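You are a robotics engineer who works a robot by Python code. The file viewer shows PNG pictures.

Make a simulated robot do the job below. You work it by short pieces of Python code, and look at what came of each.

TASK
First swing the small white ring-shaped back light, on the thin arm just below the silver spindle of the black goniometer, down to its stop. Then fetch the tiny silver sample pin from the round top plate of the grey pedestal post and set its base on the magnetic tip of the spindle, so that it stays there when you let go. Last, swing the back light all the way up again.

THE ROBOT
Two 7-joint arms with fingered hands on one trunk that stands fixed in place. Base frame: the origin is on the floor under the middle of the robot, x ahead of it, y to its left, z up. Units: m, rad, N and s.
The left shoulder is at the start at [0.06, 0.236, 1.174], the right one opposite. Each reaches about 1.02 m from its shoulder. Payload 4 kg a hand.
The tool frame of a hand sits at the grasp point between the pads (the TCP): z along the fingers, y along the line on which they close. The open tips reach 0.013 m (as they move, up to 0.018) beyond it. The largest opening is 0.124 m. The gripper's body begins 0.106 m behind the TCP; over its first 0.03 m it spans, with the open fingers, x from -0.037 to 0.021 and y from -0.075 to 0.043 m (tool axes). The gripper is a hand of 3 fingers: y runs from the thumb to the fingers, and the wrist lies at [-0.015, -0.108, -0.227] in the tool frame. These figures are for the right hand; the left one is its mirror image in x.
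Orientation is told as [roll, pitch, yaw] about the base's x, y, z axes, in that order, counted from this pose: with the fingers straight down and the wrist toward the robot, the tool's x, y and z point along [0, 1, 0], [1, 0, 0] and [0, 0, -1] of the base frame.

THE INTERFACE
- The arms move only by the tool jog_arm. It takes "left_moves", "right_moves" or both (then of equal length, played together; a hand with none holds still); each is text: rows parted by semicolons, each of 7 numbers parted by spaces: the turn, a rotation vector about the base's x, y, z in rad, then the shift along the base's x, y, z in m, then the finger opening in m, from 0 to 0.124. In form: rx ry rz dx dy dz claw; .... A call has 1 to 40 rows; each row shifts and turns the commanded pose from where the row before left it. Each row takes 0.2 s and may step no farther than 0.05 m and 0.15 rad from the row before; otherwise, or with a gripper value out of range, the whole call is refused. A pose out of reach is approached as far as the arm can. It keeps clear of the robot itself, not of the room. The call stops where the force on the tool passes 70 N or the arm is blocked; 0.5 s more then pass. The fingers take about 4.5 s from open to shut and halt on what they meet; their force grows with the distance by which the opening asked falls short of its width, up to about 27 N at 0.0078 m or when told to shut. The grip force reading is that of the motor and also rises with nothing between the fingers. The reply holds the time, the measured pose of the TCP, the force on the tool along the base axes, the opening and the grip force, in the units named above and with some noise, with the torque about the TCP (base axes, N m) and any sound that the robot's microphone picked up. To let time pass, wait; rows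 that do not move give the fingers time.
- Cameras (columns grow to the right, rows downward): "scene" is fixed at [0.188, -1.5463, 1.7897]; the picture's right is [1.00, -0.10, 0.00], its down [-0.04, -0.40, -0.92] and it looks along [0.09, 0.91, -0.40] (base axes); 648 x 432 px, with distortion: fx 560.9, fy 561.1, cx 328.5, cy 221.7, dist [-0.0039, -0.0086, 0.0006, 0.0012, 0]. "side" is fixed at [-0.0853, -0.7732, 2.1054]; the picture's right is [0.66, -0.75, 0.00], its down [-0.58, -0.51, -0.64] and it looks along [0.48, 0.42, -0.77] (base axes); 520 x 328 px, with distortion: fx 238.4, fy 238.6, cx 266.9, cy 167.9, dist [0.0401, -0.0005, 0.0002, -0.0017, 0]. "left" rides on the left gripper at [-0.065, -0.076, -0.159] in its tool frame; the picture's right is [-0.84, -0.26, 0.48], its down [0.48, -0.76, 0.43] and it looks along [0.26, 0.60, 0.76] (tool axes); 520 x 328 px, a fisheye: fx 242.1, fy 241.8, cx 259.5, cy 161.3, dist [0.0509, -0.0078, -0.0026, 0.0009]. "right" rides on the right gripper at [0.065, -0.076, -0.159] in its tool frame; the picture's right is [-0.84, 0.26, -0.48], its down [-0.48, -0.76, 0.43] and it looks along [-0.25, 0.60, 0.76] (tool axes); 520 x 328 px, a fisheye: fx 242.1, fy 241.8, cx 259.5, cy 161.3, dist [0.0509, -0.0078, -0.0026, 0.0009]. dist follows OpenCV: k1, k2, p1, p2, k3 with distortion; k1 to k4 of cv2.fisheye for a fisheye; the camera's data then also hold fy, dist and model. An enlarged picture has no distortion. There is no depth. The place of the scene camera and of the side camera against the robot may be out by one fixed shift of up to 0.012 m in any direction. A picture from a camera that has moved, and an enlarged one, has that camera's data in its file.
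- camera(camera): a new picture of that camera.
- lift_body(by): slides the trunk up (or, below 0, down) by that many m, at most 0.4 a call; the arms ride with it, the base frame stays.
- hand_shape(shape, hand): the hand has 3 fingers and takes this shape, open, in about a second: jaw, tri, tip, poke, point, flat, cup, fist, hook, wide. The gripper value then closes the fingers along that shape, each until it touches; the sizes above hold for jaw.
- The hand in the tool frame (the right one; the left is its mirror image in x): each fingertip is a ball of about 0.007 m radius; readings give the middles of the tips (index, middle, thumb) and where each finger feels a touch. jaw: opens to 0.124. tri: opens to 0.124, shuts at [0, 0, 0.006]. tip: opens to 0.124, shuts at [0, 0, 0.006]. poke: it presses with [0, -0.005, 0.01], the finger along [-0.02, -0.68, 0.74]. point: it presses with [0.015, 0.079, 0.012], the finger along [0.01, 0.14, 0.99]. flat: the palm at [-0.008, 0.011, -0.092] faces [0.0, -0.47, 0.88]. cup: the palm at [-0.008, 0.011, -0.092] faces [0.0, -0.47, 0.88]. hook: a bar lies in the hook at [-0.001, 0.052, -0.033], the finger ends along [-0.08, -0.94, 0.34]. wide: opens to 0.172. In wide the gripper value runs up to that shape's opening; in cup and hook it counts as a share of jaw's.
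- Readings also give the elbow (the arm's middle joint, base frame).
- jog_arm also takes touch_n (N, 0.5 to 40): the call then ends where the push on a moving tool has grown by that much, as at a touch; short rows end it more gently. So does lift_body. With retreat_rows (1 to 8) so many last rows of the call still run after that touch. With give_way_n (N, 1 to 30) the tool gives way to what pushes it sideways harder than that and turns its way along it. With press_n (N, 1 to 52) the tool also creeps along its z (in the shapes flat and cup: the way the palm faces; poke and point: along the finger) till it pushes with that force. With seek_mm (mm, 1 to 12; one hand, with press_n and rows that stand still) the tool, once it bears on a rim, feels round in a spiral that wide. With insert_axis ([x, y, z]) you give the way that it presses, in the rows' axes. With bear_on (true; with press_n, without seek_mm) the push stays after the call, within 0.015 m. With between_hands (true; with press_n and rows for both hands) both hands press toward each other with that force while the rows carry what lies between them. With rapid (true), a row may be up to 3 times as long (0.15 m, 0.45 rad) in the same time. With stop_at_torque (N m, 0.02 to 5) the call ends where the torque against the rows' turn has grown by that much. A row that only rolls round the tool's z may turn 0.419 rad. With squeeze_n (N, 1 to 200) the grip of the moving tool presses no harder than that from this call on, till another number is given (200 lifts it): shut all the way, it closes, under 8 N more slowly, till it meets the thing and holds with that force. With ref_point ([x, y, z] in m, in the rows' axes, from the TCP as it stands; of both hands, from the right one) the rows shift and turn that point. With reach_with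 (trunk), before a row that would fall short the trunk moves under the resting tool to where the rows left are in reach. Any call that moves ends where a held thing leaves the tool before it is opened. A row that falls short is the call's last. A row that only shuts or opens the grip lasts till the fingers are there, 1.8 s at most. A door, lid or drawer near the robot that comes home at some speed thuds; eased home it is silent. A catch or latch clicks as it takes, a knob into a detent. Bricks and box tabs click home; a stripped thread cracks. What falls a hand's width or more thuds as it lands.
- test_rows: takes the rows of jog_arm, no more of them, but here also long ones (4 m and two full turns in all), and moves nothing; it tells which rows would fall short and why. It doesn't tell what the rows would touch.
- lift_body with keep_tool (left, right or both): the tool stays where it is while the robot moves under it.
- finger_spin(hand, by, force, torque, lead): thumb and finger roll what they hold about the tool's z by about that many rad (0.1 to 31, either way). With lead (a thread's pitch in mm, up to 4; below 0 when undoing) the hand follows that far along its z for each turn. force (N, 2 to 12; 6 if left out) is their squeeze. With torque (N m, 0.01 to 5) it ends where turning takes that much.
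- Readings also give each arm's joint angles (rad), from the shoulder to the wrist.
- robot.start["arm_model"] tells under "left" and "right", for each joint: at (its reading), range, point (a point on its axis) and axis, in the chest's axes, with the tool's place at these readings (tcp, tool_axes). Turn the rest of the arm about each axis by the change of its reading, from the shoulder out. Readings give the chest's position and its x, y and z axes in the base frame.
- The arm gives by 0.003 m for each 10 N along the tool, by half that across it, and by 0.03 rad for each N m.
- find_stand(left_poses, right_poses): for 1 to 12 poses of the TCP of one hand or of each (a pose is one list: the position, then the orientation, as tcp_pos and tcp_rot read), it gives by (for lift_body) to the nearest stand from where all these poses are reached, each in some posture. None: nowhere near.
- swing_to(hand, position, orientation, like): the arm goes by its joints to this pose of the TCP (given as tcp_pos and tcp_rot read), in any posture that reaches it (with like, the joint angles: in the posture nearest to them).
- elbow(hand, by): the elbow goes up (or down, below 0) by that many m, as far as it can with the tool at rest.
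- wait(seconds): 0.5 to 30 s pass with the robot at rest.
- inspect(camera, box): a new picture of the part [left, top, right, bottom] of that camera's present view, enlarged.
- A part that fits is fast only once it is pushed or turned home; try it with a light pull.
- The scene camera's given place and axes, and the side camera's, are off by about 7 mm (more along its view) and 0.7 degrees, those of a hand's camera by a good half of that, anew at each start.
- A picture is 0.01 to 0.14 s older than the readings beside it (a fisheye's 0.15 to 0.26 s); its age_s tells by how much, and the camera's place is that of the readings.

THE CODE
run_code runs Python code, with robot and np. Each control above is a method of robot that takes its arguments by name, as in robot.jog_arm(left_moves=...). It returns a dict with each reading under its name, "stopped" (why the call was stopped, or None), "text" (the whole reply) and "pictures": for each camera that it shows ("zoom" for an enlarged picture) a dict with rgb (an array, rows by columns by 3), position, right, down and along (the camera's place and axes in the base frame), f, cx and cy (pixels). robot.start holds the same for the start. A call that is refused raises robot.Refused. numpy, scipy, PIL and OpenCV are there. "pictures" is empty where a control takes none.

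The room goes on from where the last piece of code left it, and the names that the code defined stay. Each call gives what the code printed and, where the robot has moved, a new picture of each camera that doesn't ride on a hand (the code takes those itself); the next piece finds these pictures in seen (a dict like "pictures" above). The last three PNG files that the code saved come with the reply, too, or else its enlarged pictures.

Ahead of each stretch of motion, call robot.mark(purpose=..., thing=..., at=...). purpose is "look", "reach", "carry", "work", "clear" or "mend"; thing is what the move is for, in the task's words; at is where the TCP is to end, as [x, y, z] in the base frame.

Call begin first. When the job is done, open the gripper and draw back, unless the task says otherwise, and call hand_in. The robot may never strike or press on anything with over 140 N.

Request:
begin()

```text
The code runs in /workdir/runs/start0.
t: 0.0
left_tcp_pos: [0.4331, 0.0759, 1.5278]
left_tcp_rot: [-0.001, 0.0, -0.001]
left_contact_force: [0.4, 0.9, -0.2]
left_moment: [0.04, 0.0, -0.02]
left_finger_gap: 0.1236
left_grip_force: 0.0
left_shape: jaw
left_fingertips: [[-0.0078, 0.0687, 0.0047], [0.0083, 0.0688, 0.0051], [0.0002, -0.0688, 0.0019]]
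left_joint angles: [-0.843, 0.073, 0.061, 1.326, -0.702, 1.545, 0.733]
left_elbow: [0.101, 0.3203, 1.5606]
right_tcp_pos: [0.3605, -0.256, 1.5438]
right_tcp_rot: [0.001, -0.001, 0.0]
right_contact_force: [-0.5, -0.2, 0.1]
right_moment: [-0.02, 0.0, 0.0]
right_finger_gap: 0.1237
right_grip_force: 0.1
right_shape: jaw
right_fingertips: [[0.0085, 0.0686, 0.0052], [-0.0088, 0.0682, 0.0048], [0.0002, -0.069, 0.0022]]
right_joint angles: [-0.12, -0.311, 0.375, 1.454, -0.449, 1.515, 0.305]
right_elbow: [-0.0286, -0.3699, 1.5421]
trunk travel left (down, up): [-0.537, 0.053]
chest position: [0.0012, -0.0001, 1.1746]
chest axes: [[1.0, 0.0002, -0.0006], [-0.0002, 1.0, 0.0003], [0.0006, -0.0003, 1.0]]
at 0 s; pictures: scene, side
```

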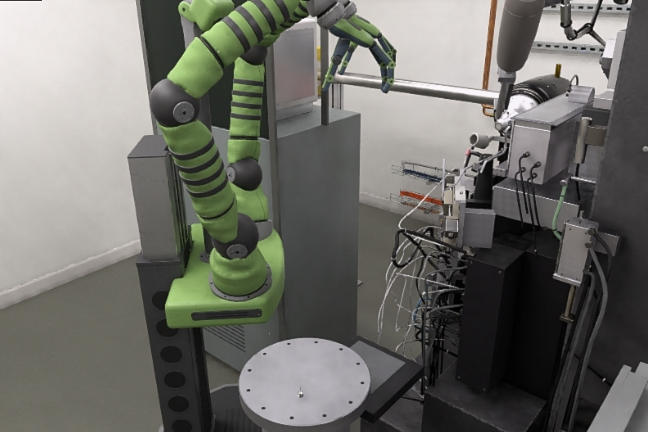

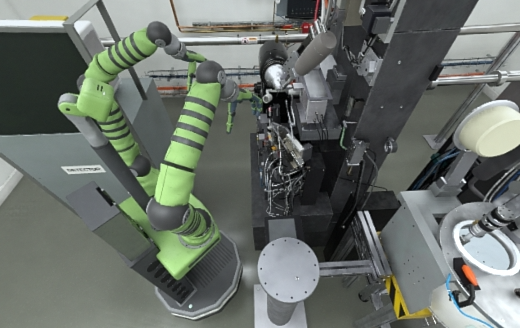

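```python
from PIL import Image
import json
print(robot.start.keys())
print(json.dumps(robot.start['arm_model'], default=lambda o: np.array(o).tolist()))
def save(p,name,scale=1):
    im=Image.fromarray(np.array(p['rgb']).astype(np.uint8))
    if scale!=1: im=im.resize((int(im.width*scale),int(im.height*scale)),Image.LANCZOS)
    im.save(name)
def info(p): return {k:v for k,v in p.items() if k!='rgb'}
r=robot.inspect(camera='scene',box=[440,70,590,170]); z1=r['pictures']['zoom']; print(r['text']); print(info(z1), z1['rgb'].shape); save(z1,'a.png')
r=robot.inspect(camera='side',box=[235,45,325,125]); z2=r['pictures']['zoom']; print(info(z2)); save(z2,'b.png')
r=robot.inspect(camera='scene',box=[270,370,330,410]); z3=r['pictures']['zoom']; print(info(z3)); save(z3,'c.png')
```

```text
dict_keys(['stopped', 'text', 't', 'left_tcp_pos', 'left_tcp_rot', 'left_contact_force', 'left_moment', 'left_finger_gap', 'left_grip_force', 'left_shape', 'left_fingertips', 'left_joint angles', 'left_elbow', 'right_tcp_pos', 'right_tcp_rot', 'right_contact_force', 'right_moment', 'right_finger_gap', 'right_grip_force', 'right_shape', 'right_fingertips', 'right_joint angles', 'right_elbow', 'trunk travel left (down, up)', 'chest position', 'chest axes', 'pictures', 'arm_model'])
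{"left": {"at": [-0.84317, 0.07278, 0.06196, 1.32697, -0.70232, 1.54392, 0.73356], "range": [[-2.25147, 2.25147], [-1.46608, 2.05949], [-2.56563, 2.56563], [0.03491, 2.56563], [-2.86234, 2.86234], [-2.00713, 2.00713], [-3.00197, 3.00197]], "point": [[0.0594, 0.1769, -0.1614], [0.0593, 0.236, 0.0002], [0.065, 0.2707, 0.1142], [0.1025, 0.3219, 0.388], [0.1709, 0.2607, 0.4732], [0.3247, 0.0917, 0.5808], [0.3669, 0.0917, 0.5249]], "axis": [[-0.0005, 0.3432, 0.9393], [0.7469, 0.6247, -0.2278], [-0.0478, -0.2913, -0.9554], [0.7865, 0.5787, -0.2158], [-0.6091, 0.6689, -0.4261], [0.5343, 0.7431, 0.4029], [-0.6023, 0.0003, 0.7983]], "slides": [false, false, false, false, false, false, false], "tcp": [0.4324, 0.0766, 0.3541], "tool_axes": [[-0.0002, 1.0, -0.0005], [1.0, 0.0002, 0.0005], [0.0005, -0.0005, -1.0]]}, "right": {"at": [-0.12043, -0.31049, 0.37612, 1.45299, -0.44872, 1.51564, 0.30526], "range": [[-2.25147, 2.25147], [-1.46608, 2.05949], [-2.56563, 2.56563], [0.03491, 2.56563], [-2.86234, 2.86234], [-2.00713, 2.00713], [-3.00197, 3.00197]], "point": [[0.0594, -0.1762, -0.1613], [0.0593, -0.2352, 0.0004], [0.0231, -0.2782, 0.1056], [-0.0287, -0.365, 0.3678], [0.0499, -0.345, 0.4632], [0.2503, -0.2691, 0.5969], [0.2924, -0.2691, 0.541]], "axis": [[0.0005, 0.3426, -0.9395], [-0.1203, 0.9327, 0.34], [-0.3039, -0.3607, 0.8818], [-0.459, 0.8665, 0.1962], [0.7934, 0.3004, 0.5295], [-0.2401, 0.9537, -0.1812], [0.6023, -0.0001, -0.7983]], "slides": [false, false, false, false, false, false, false], "tcp": [0.358, -0.2541, 0.3703], "tool_axes": [[-0.0002, 1.0, -0.0003], [1.0, 0.0002, 0.0005], [0.0005, -0.0003, -1.0]]}}
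4.31 times; it has an f, cx and cy of its own
{'position': array([ 0.188 , -1.5463,  1.7897]), 'right': array([ 0.9954, -0.0953,  0.    ]), 'down': array([-0.0382, -0.3991, -0.9161]), 'along': array([ 0.0873,  0.9119, -0.4009]), 'f': 2420.1, 'cx': -480.9, 'cy': 657.3, 'age_s': 0.033} (436, 648, 3)
{'position': array([-0.0853, -0.7732,  2.1054]), 'right': array([ 0.6635, -0.7482,  0.    ]), 'down': array([-0.5776, -0.5122, -0.6357]), 'along': array([ 0.4756,  0.4218, -0.772 ]), 'f': 990.4, 'cx': 205.7, 'cy': 505.0, 'age_s': 0.031}
{'position': array([ 0.188 , -1.5463,  1.7897]), 'right': array([ 0.9954, -0.0953,  0.    ]), 'down': array([-0.0382, -0.3991, -0.9161]), 'along': array([ 0.0873,  0.9119, -0.4009]), 'f': 6052.1, 'cx': 632.0, 'cy': -1597.3, 'age_s': 0.033}
at 0 s; pictures: a.png, b.png, c.png
```

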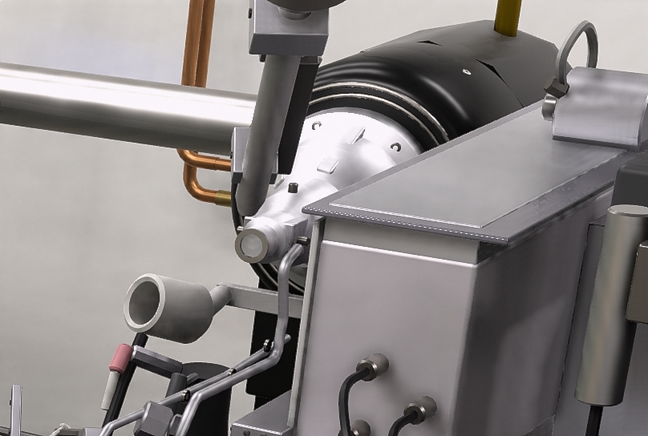

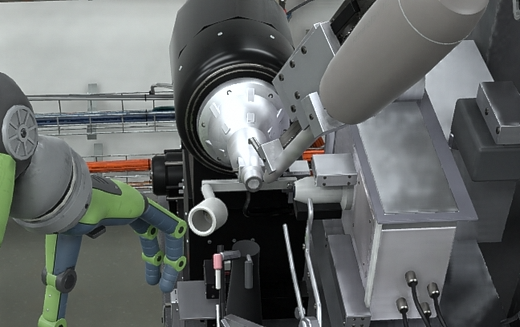

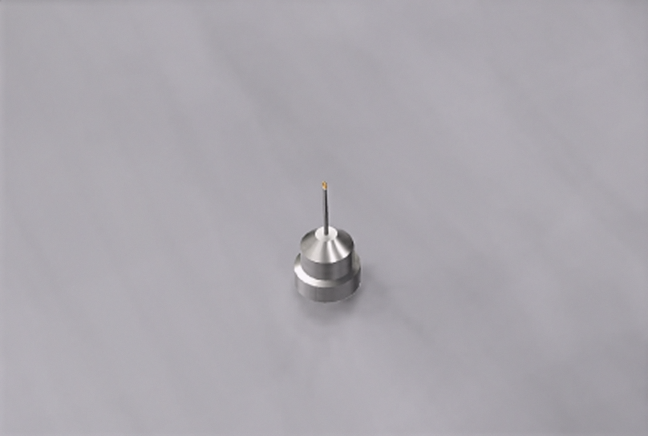

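```python
r=robot.camera(camera='left'); L0=r['pictures']['left']; print(info(L0)); save(L0,'a.png',2)
r=robot.camera(camera='right'); R0=r['pictures']['right']; print(info(R0)); save(R0,'b.png',2)
r=robot.camera(camera='side'); S0=r['pictures']['side']; print(info(S0)); save(S0,'c.png',2.5)
```

```text
{'position': array([0.3595, 0.0118, 1.6856]), 'right': array([-0.2568, -0.8379, -0.4818]), 'down': array([-0.7607,  0.4826, -0.4339]), 'along': array([ 0.596 ,  0.2551, -0.7613]), 'f': 242.1, 'cx': 259.5, 'cy': 161.3, 'fy': 241.8, 'dist': array([ 0.0509, -0.0078, -0.0026,  0.0009]), 'model': 'fisheye', 'age_s': 0.196}
{'position': array([ 0.2833, -0.1899,  1.7017]), 'right': array([ 0.2569, -0.838 ,  0.4815]), 'down': array([-0.7606, -0.4827, -0.4342]), 'along': array([ 0.5962, -0.2547, -0.7613]), 'f': 242.1, 'cx': 259.5, 'cy': 161.3, 'fy': 241.8, 'dist': array([ 0.0509, -0.0078, -0.0026,  0.0009]), 'model': 'fisheye', 'age_s': 0.23}
{'position': array([-0.0853, -0.7732,  2.1054]), 'right': array([ 0.6635, -0.7482,  0.    ]), 'down': array([-0.5776, -0.5122, -0.6357]), 'along': array([ 0.4756,  0.4218, -0.772 ]), 'f': 238.4, 'cx': 266.9, 'cy': 167.9, 'fy': 238.6, 'dist': array([ 0.0401, -0.0005,  0.0002, -0.0017,  0.    ]), 'model': 'radial', 'age_s': 0.031}
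at 0 s; pictures: a.png, b.png, c.png
```

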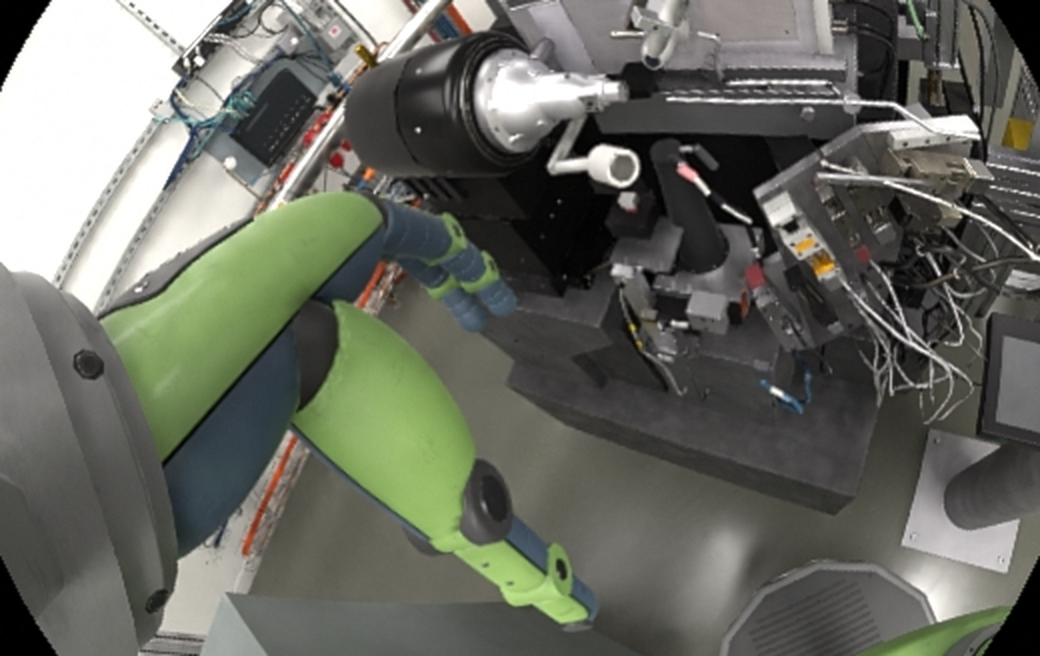

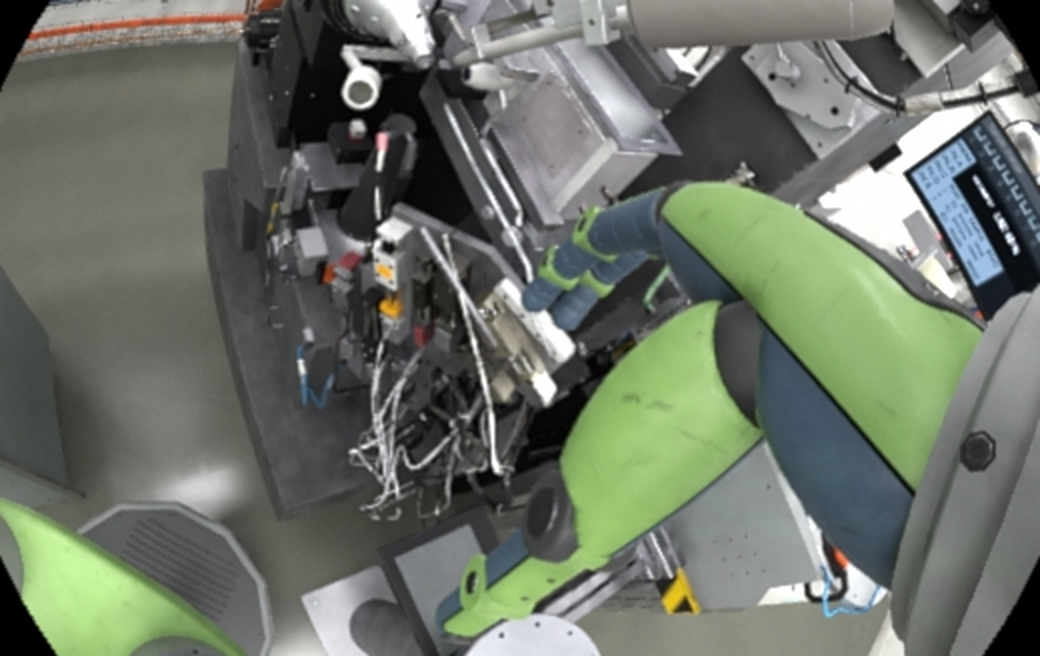

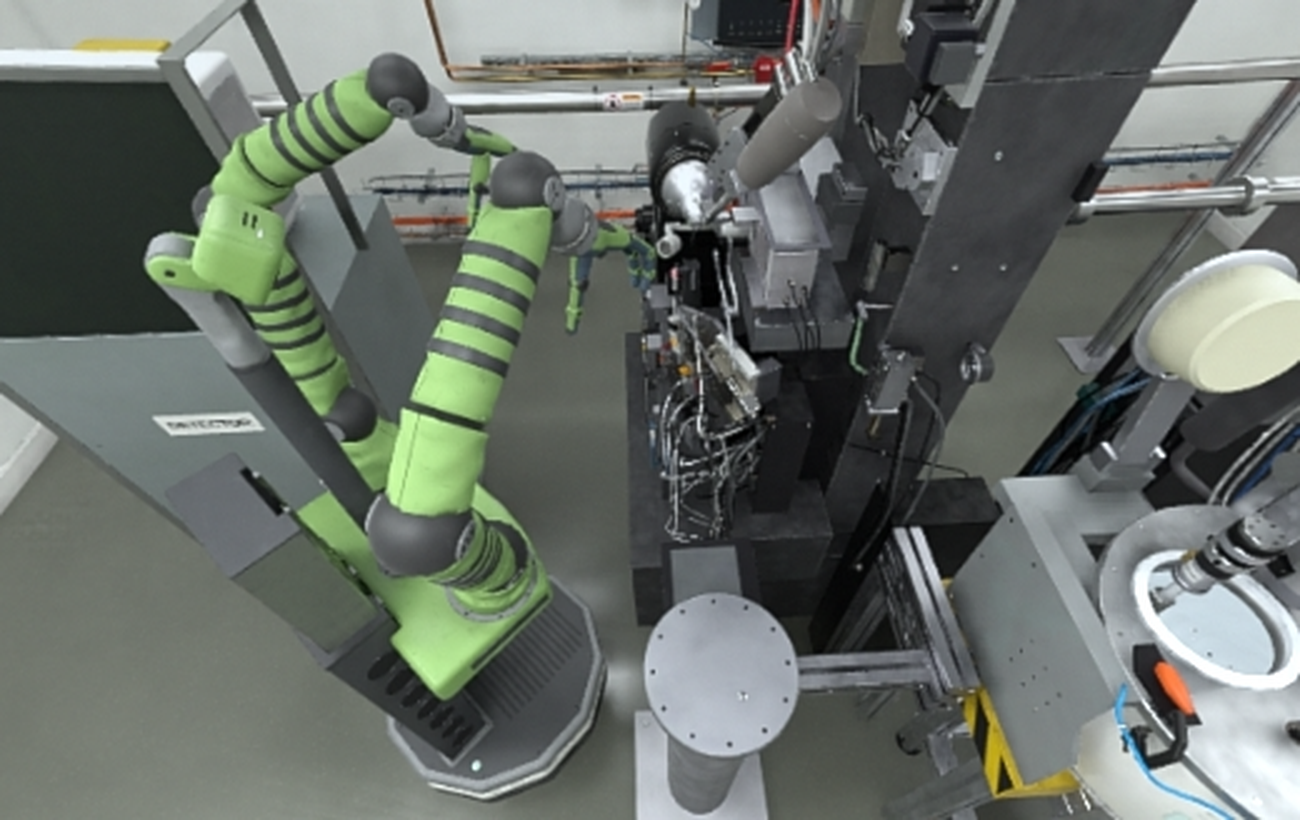

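```python
def zoom(cam,box,name=None,scale=2):
    p=robot.inspect(camera=cam,box=[int(b) for b in box])['pictures']['zoom']
    if name: save(p,name,scale)
    return p
zl=zoom('left',[255,15,375,105],'a.png'); print(info(zl),zl['rgb'].shape)
zr=zoom('right',[150,0,270,80],'b.png'); print(info(zr),zr['rgb'].shape)
zs=zoom('scene',[455,100,545,160],'c.png'); print(info(zs),zs['rgb'].shape)
```

```text
{'position': array([0.3595, 0.0118, 1.6856]), 'right': array([-0.2568, -0.8379, -0.4818]), 'down': array([-0.7607,  0.4826, -0.4339]), 'along': array([ 0.596 ,  0.2551, -0.7613]), 'f': 868.8, 'cx': 17.8, 'cy': 681.1, 'age_s': 0.196} (520, 520, 3)
{'position': array([ 0.2833, -0.1899,  1.7017]), 'right': array([ 0.2569, -0.838 ,  0.4815]), 'down': array([-0.7606, -0.4827, -0.4342]), 'along': array([ 0.5962, -0.2547, -0.7613]), 'f': 852.7, 'cx': 477.2, 'cy': 760.1, 'age_s': 0.23} (520, 520, 3)
{'position': array([ 0.188 , -1.5463,  1.7897]), 'right': array([ 0.9954, -0.0953,  0.    ]), 'down': array([-0.0382, -0.3991, -0.9161]), 'along': array([ 0.0873,  0.9119, -0.4009]), 'f': 4036.5, 'cx': -909.9, 'cy': 878.1, 'age_s': 0.033} (436, 648, 3)
at 0 s; pictures: a.png, b.png, c.png
```

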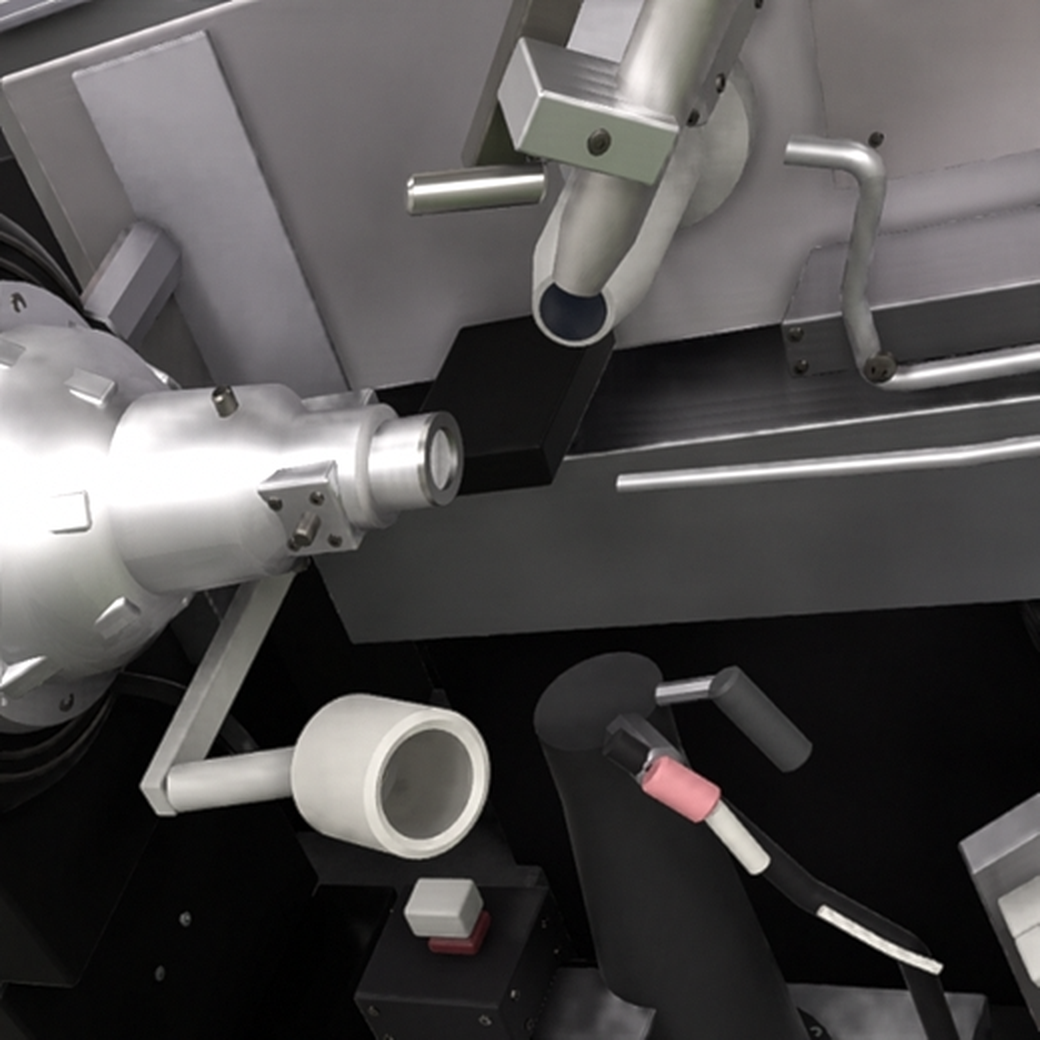

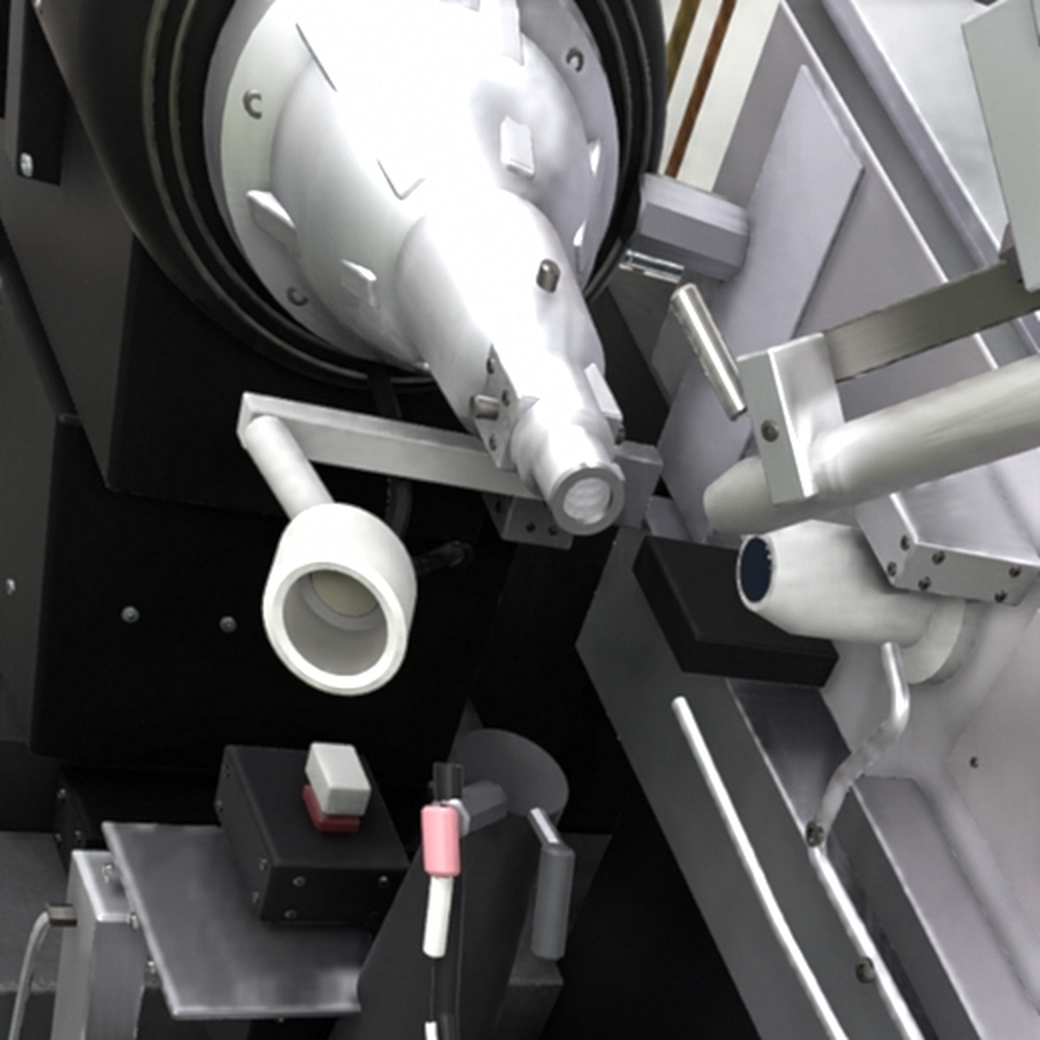

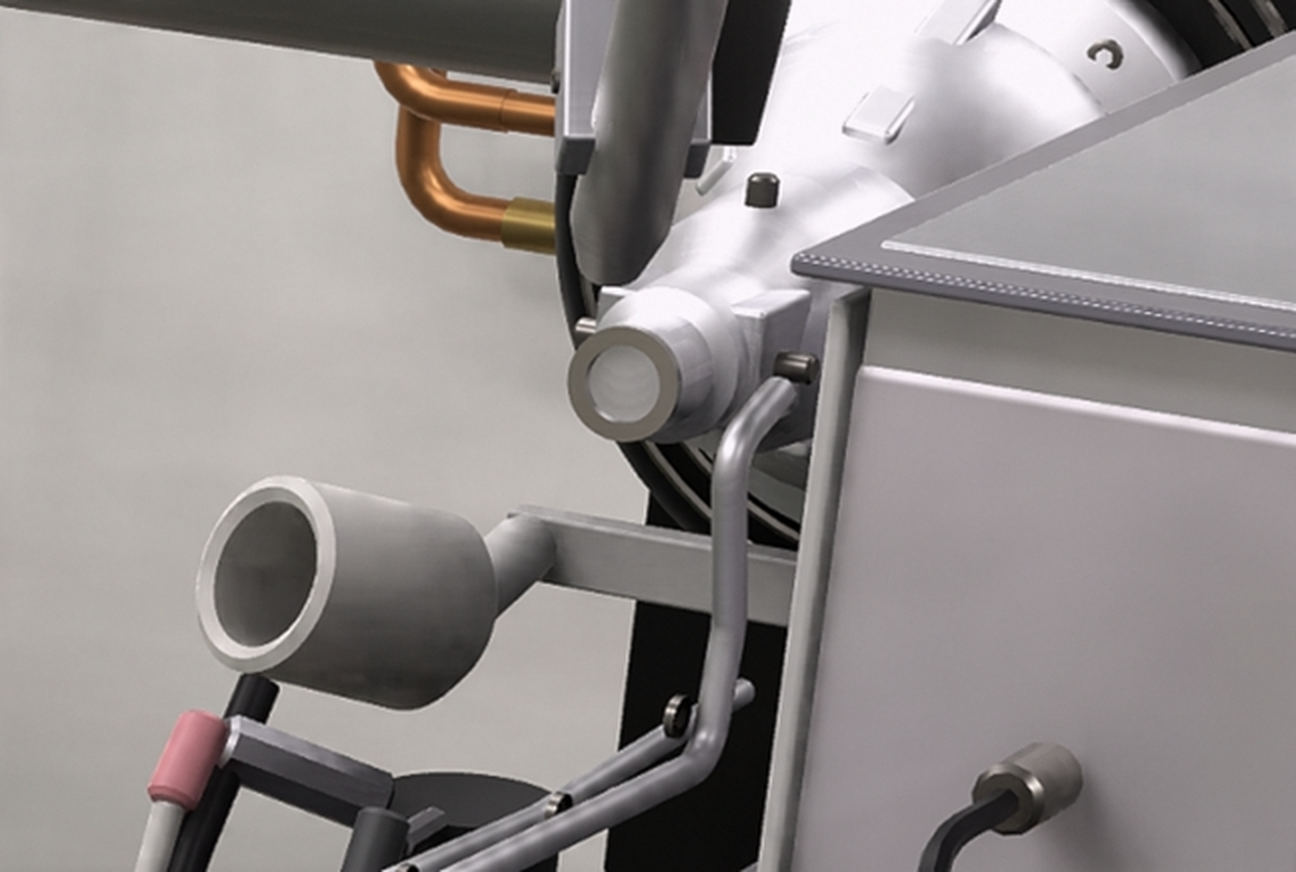

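```python
zd=zoom('side',[255,70,305,115],'a.png',3); print(info(zd),zd['rgb'].shape)
zdp=zoom('side',[250,230,325,305],'b.png',3); print(info(zdp),zdp['rgb'].shape)
zsp=zoom('scene',[230,330,380,430],'c.png',2); print(info(zsp),zsp['rgb'].shape)
def ray(p,u,v,s=1):
    u=(u+0.5)/s-0.5; v=(v+0.5)/s-0.5
    d=np.array(p['along'])+np.array(p['right'])*(u-p['cx'])/p['f']+np.array(p['down'])*(v-p['cy'])/p.get('fy',p['f'])
    return np.array(p['position'],float),d/np.linalg.norm(d)
def tri(rays,verbose=True):
    A=np.zeros((3,3));b=np.zeros(3)
    for o,d in rays:
        M=np.eye(3)-np.outer(d,d);A+=M;b+=M@o
    x=np.linalg.solve(A,b)
    res=[np.linalg.norm((np.eye(3)-np.outer(d,d))@(x-o)) for o,d in rays]
    return x,np.round(res,4)
def proj(p,x,s=1):
    d=np.array(x)-p['position']; z=d@p['along']
    return np.array([((d@p['right'])/z*p['f']+p['cx']+0.5)*s-0.5,((d@p['down'])/z*p.get('fy',p['f'])+p['cy']+0.5)*s-0.5])
np.set_printoptions(precision=4,suppress=True)
print('tip',tri([ray(zl,444,459,2),ray(zr,588,499,2)]),tri([ray(zl,444,459,2),ray(zr,588,499,2),ray(zs,623,384,2)]))
print('ring',tri([ray(zl,428,783,2),ray(zr,335,624,2)]),tri([ray(zl,428,783,2),ray(zr,335,624,2),ray(zs,265,574,2)]))
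```

```text
{'position': array([-0.0853, -0.7732,  2.1054]), 'right': array([ 0.6635, -0.7482,  0.    ]), 'down': array([-0.5776, -0.5122, -0.6357]), 'along': array([ 0.4756,  0.4218, -0.772 ]), 'f': 1758.1, 'cx': 163.2, 'cy': 716.3, 'age_s': 0.031} (327, 520, 3)
{'position': array([-0.0853, -0.7732,  2.1054]), 'right': array([ 0.6635, -0.7482,  0.    ]), 'down': array([-0.5776, -0.5122, -0.6357]), 'along': array([ 0.4756,  0.4218, -0.772 ]), 'f': 1062.6, 'cx': 168.3, 'cy': -275.4, 'age_s': 0.031} (327, 520, 3)
{'position': array([ 0.188 , -1.5463,  1.7897]), 'right': array([ 0.9954, -0.0953,  0.    ]), 'down': array([-0.0382, -0.3991, -0.9161]), 'along': array([ 0.0873,  0.9119, -0.4009]), 'f': 2420.1, 'cx': 425.9, 'cy': -464.9, 'age_s': 0.033} (436, 648, 3)
tip (array([ 0.795 , -0.0785,  1.3868]), array([0.0038, 0.0038])) (array([ 0.7902, -0.0785,  1.3986]), array([0.011 , 0.0047, 0.0147]))
ring (array([ 0.7422, -0.0344,  1.3386]), array([0.0026, 0.0026])) (array([ 0.738 , -0.0353,  1.3519]), array([0.0098, 0.0059, 0.0148]))
at 0 s; pictures: a.png, b.png, c.png
```

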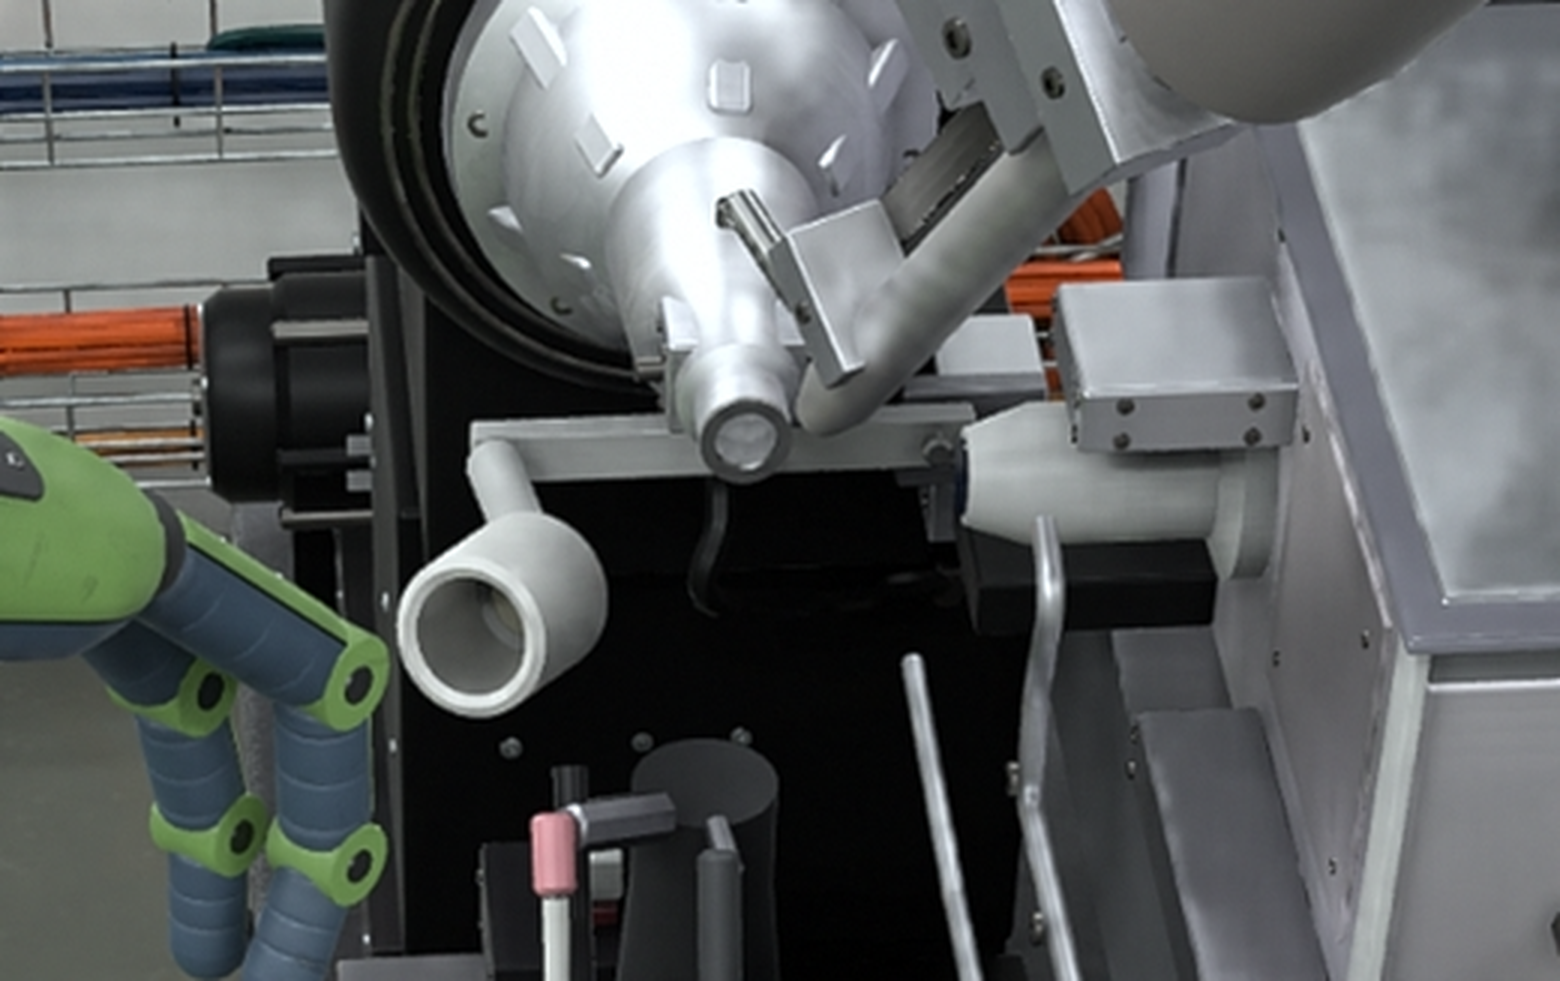

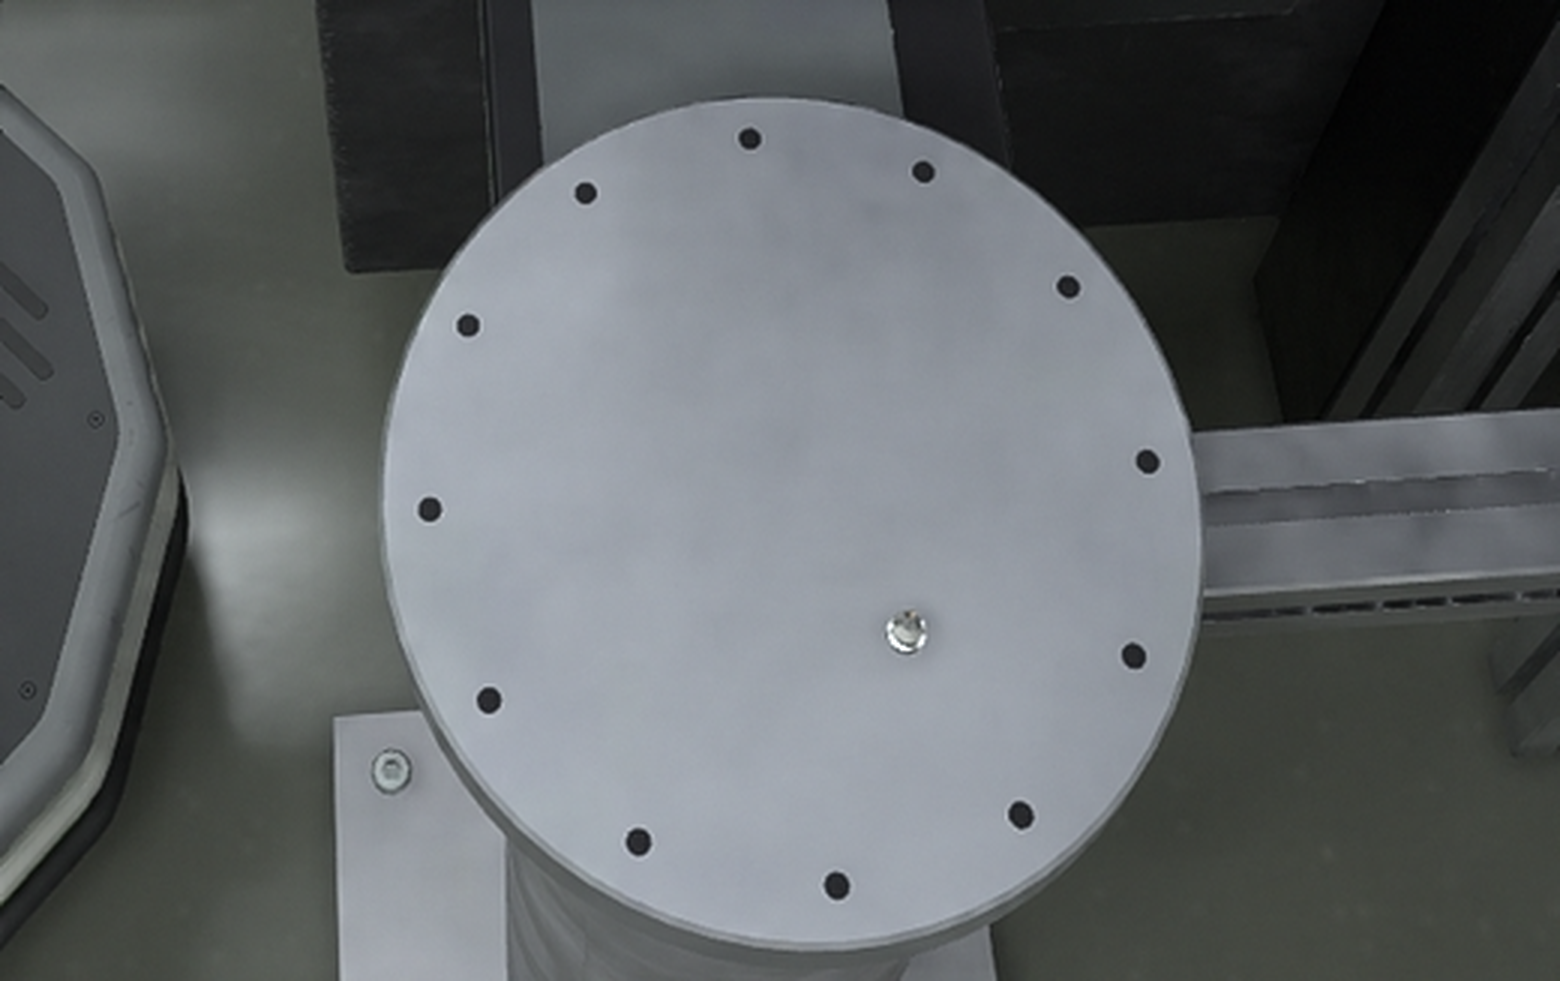

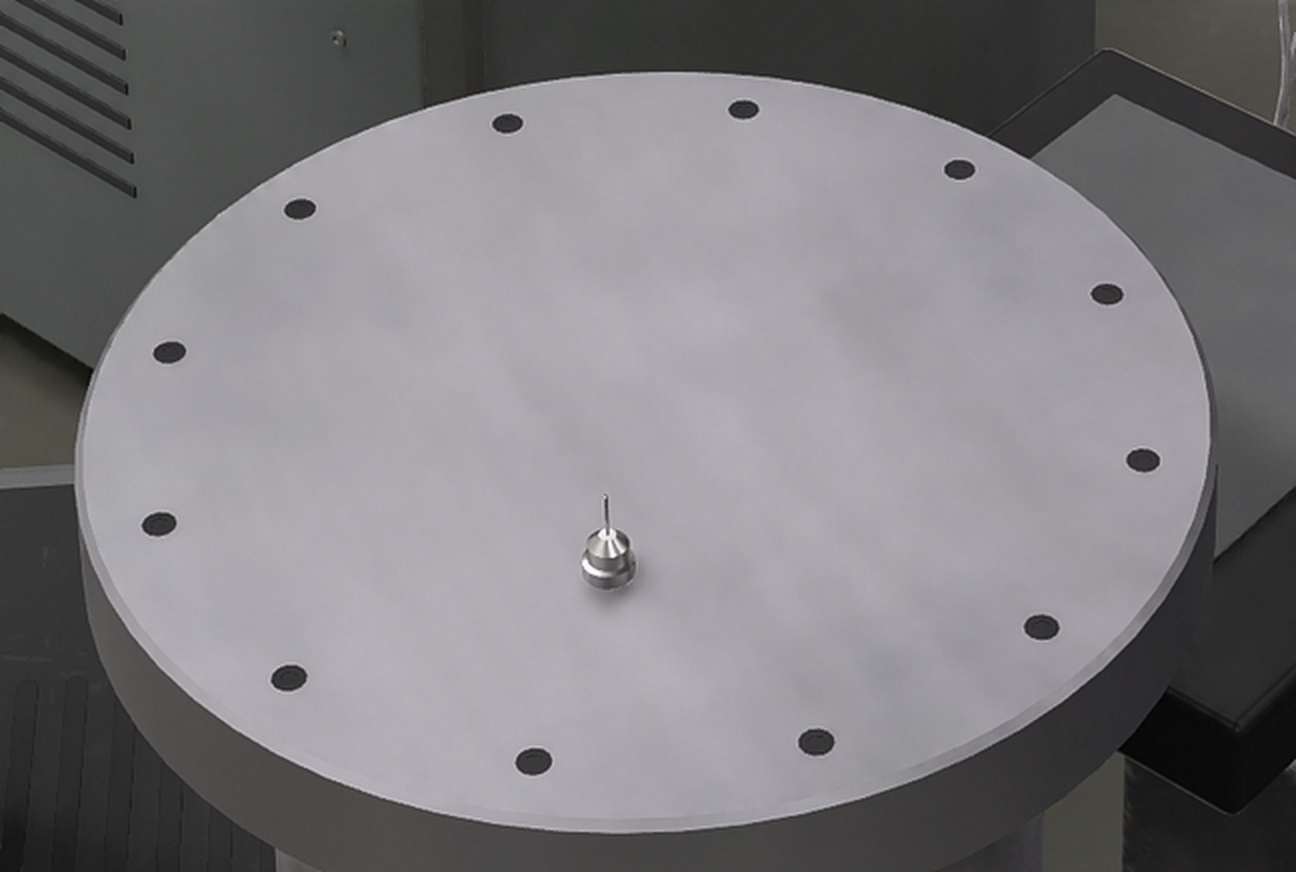

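```python
from scipy.spatial.transform import Rotation as Rot
import cv2
B0=np.array([[0,1,0],[1,0,0],[0,0,-1.]]).T
def Rof(rpy): return Rot.from_euler('xyz',rpy).as_matrix()@B0
def rpyof(R): return Rot.from_matrix(R@B0.T).as_euler('xyz')
st=robot.start
def tips(r,h): return np.array(r[h+'_tcp_pos'])+np.array(r[h+'_fingertips'])@Rof(r[h+'_tcp_rot']).T
print(tips(st,'left'),tips(st,'right'))
for c in ['scene','side']:
    for h in ['left','right']:
        print(c,h,[proj(st['pictures'][c],t) for t in tips(st,h)])
zsf=zoom('scene',[310,35,410,100],'a.png',2); print(info(zsf))
zdf=zoom('side',[175,50,275,140],'b.png',3); print(info(zdf))
zrf=zoom('right',[245,115,315,180],'c.png',2); print(info(zrf))
```

```text
[[0.5018 0.068  1.5231]
 [0.5019 0.0841 1.5227]
 [0.3643 0.0762 1.5259]] [[ 0.4291 -0.2475  1.5387]
 [ 0.4287 -0.2648  1.5391]
 [ 0.2915 -0.2558  1.5415]]
scene left [array([383.8448,  77.7764]), array([382.8468,  77.002 ]), array([335.8125,  77.0696])]
scene right [array([378.4116,  93.8471]), array([379.5728,  95.1223]), array([319.7903,  94.385 ])]
side left [array([214.1258,  79.8618]), array([211.8567,  78.6796]), array([188.0497,  91.5206])]
side right [array([253.1787, 113.4911]), array([256.4325, 115.3748]), array([227.6477, 132.3135])]
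{'position': array([ 0.188 , -1.5463,  1.7897]), 'right': array([ 0.9954, -0.0953,  0.    ]), 'down': array([-0.0382, -0.3991, -0.9161]), 'along': array([ 0.0873,  0.9119, -0.4009]), 'f': 3633.2, 'cx': 120.4, 'cy': 1217.4, 'age_s': 0.033}
{'position': array([-0.0853, -0.7732,  2.1054]), 'right': array([ 0.6635, -0.7482,  0.    ]), 'down': array([-0.5776, -0.5122, -0.6357]), 'along': array([ 0.4756,  0.4218, -0.772 ]), 'f': 876.7, 'cx': 412.5, 'cy': 429.1, 'age_s': 0.031}
{'position': array([ 0.2833, -0.1899,  1.7017]), 'right': array([ 0.2569, -0.838 ,  0.4815]), 'down': array([-0.7606, -0.4827, -0.4342]), 'along': array([ 0.5962, -0.2547, -0.7613]), 'f': 1757.4, 'cx': 106.7, 'cy': 363.1, 'age_s': 0.23}
at 0 s; pictures: a.png, b.png, c.png
```

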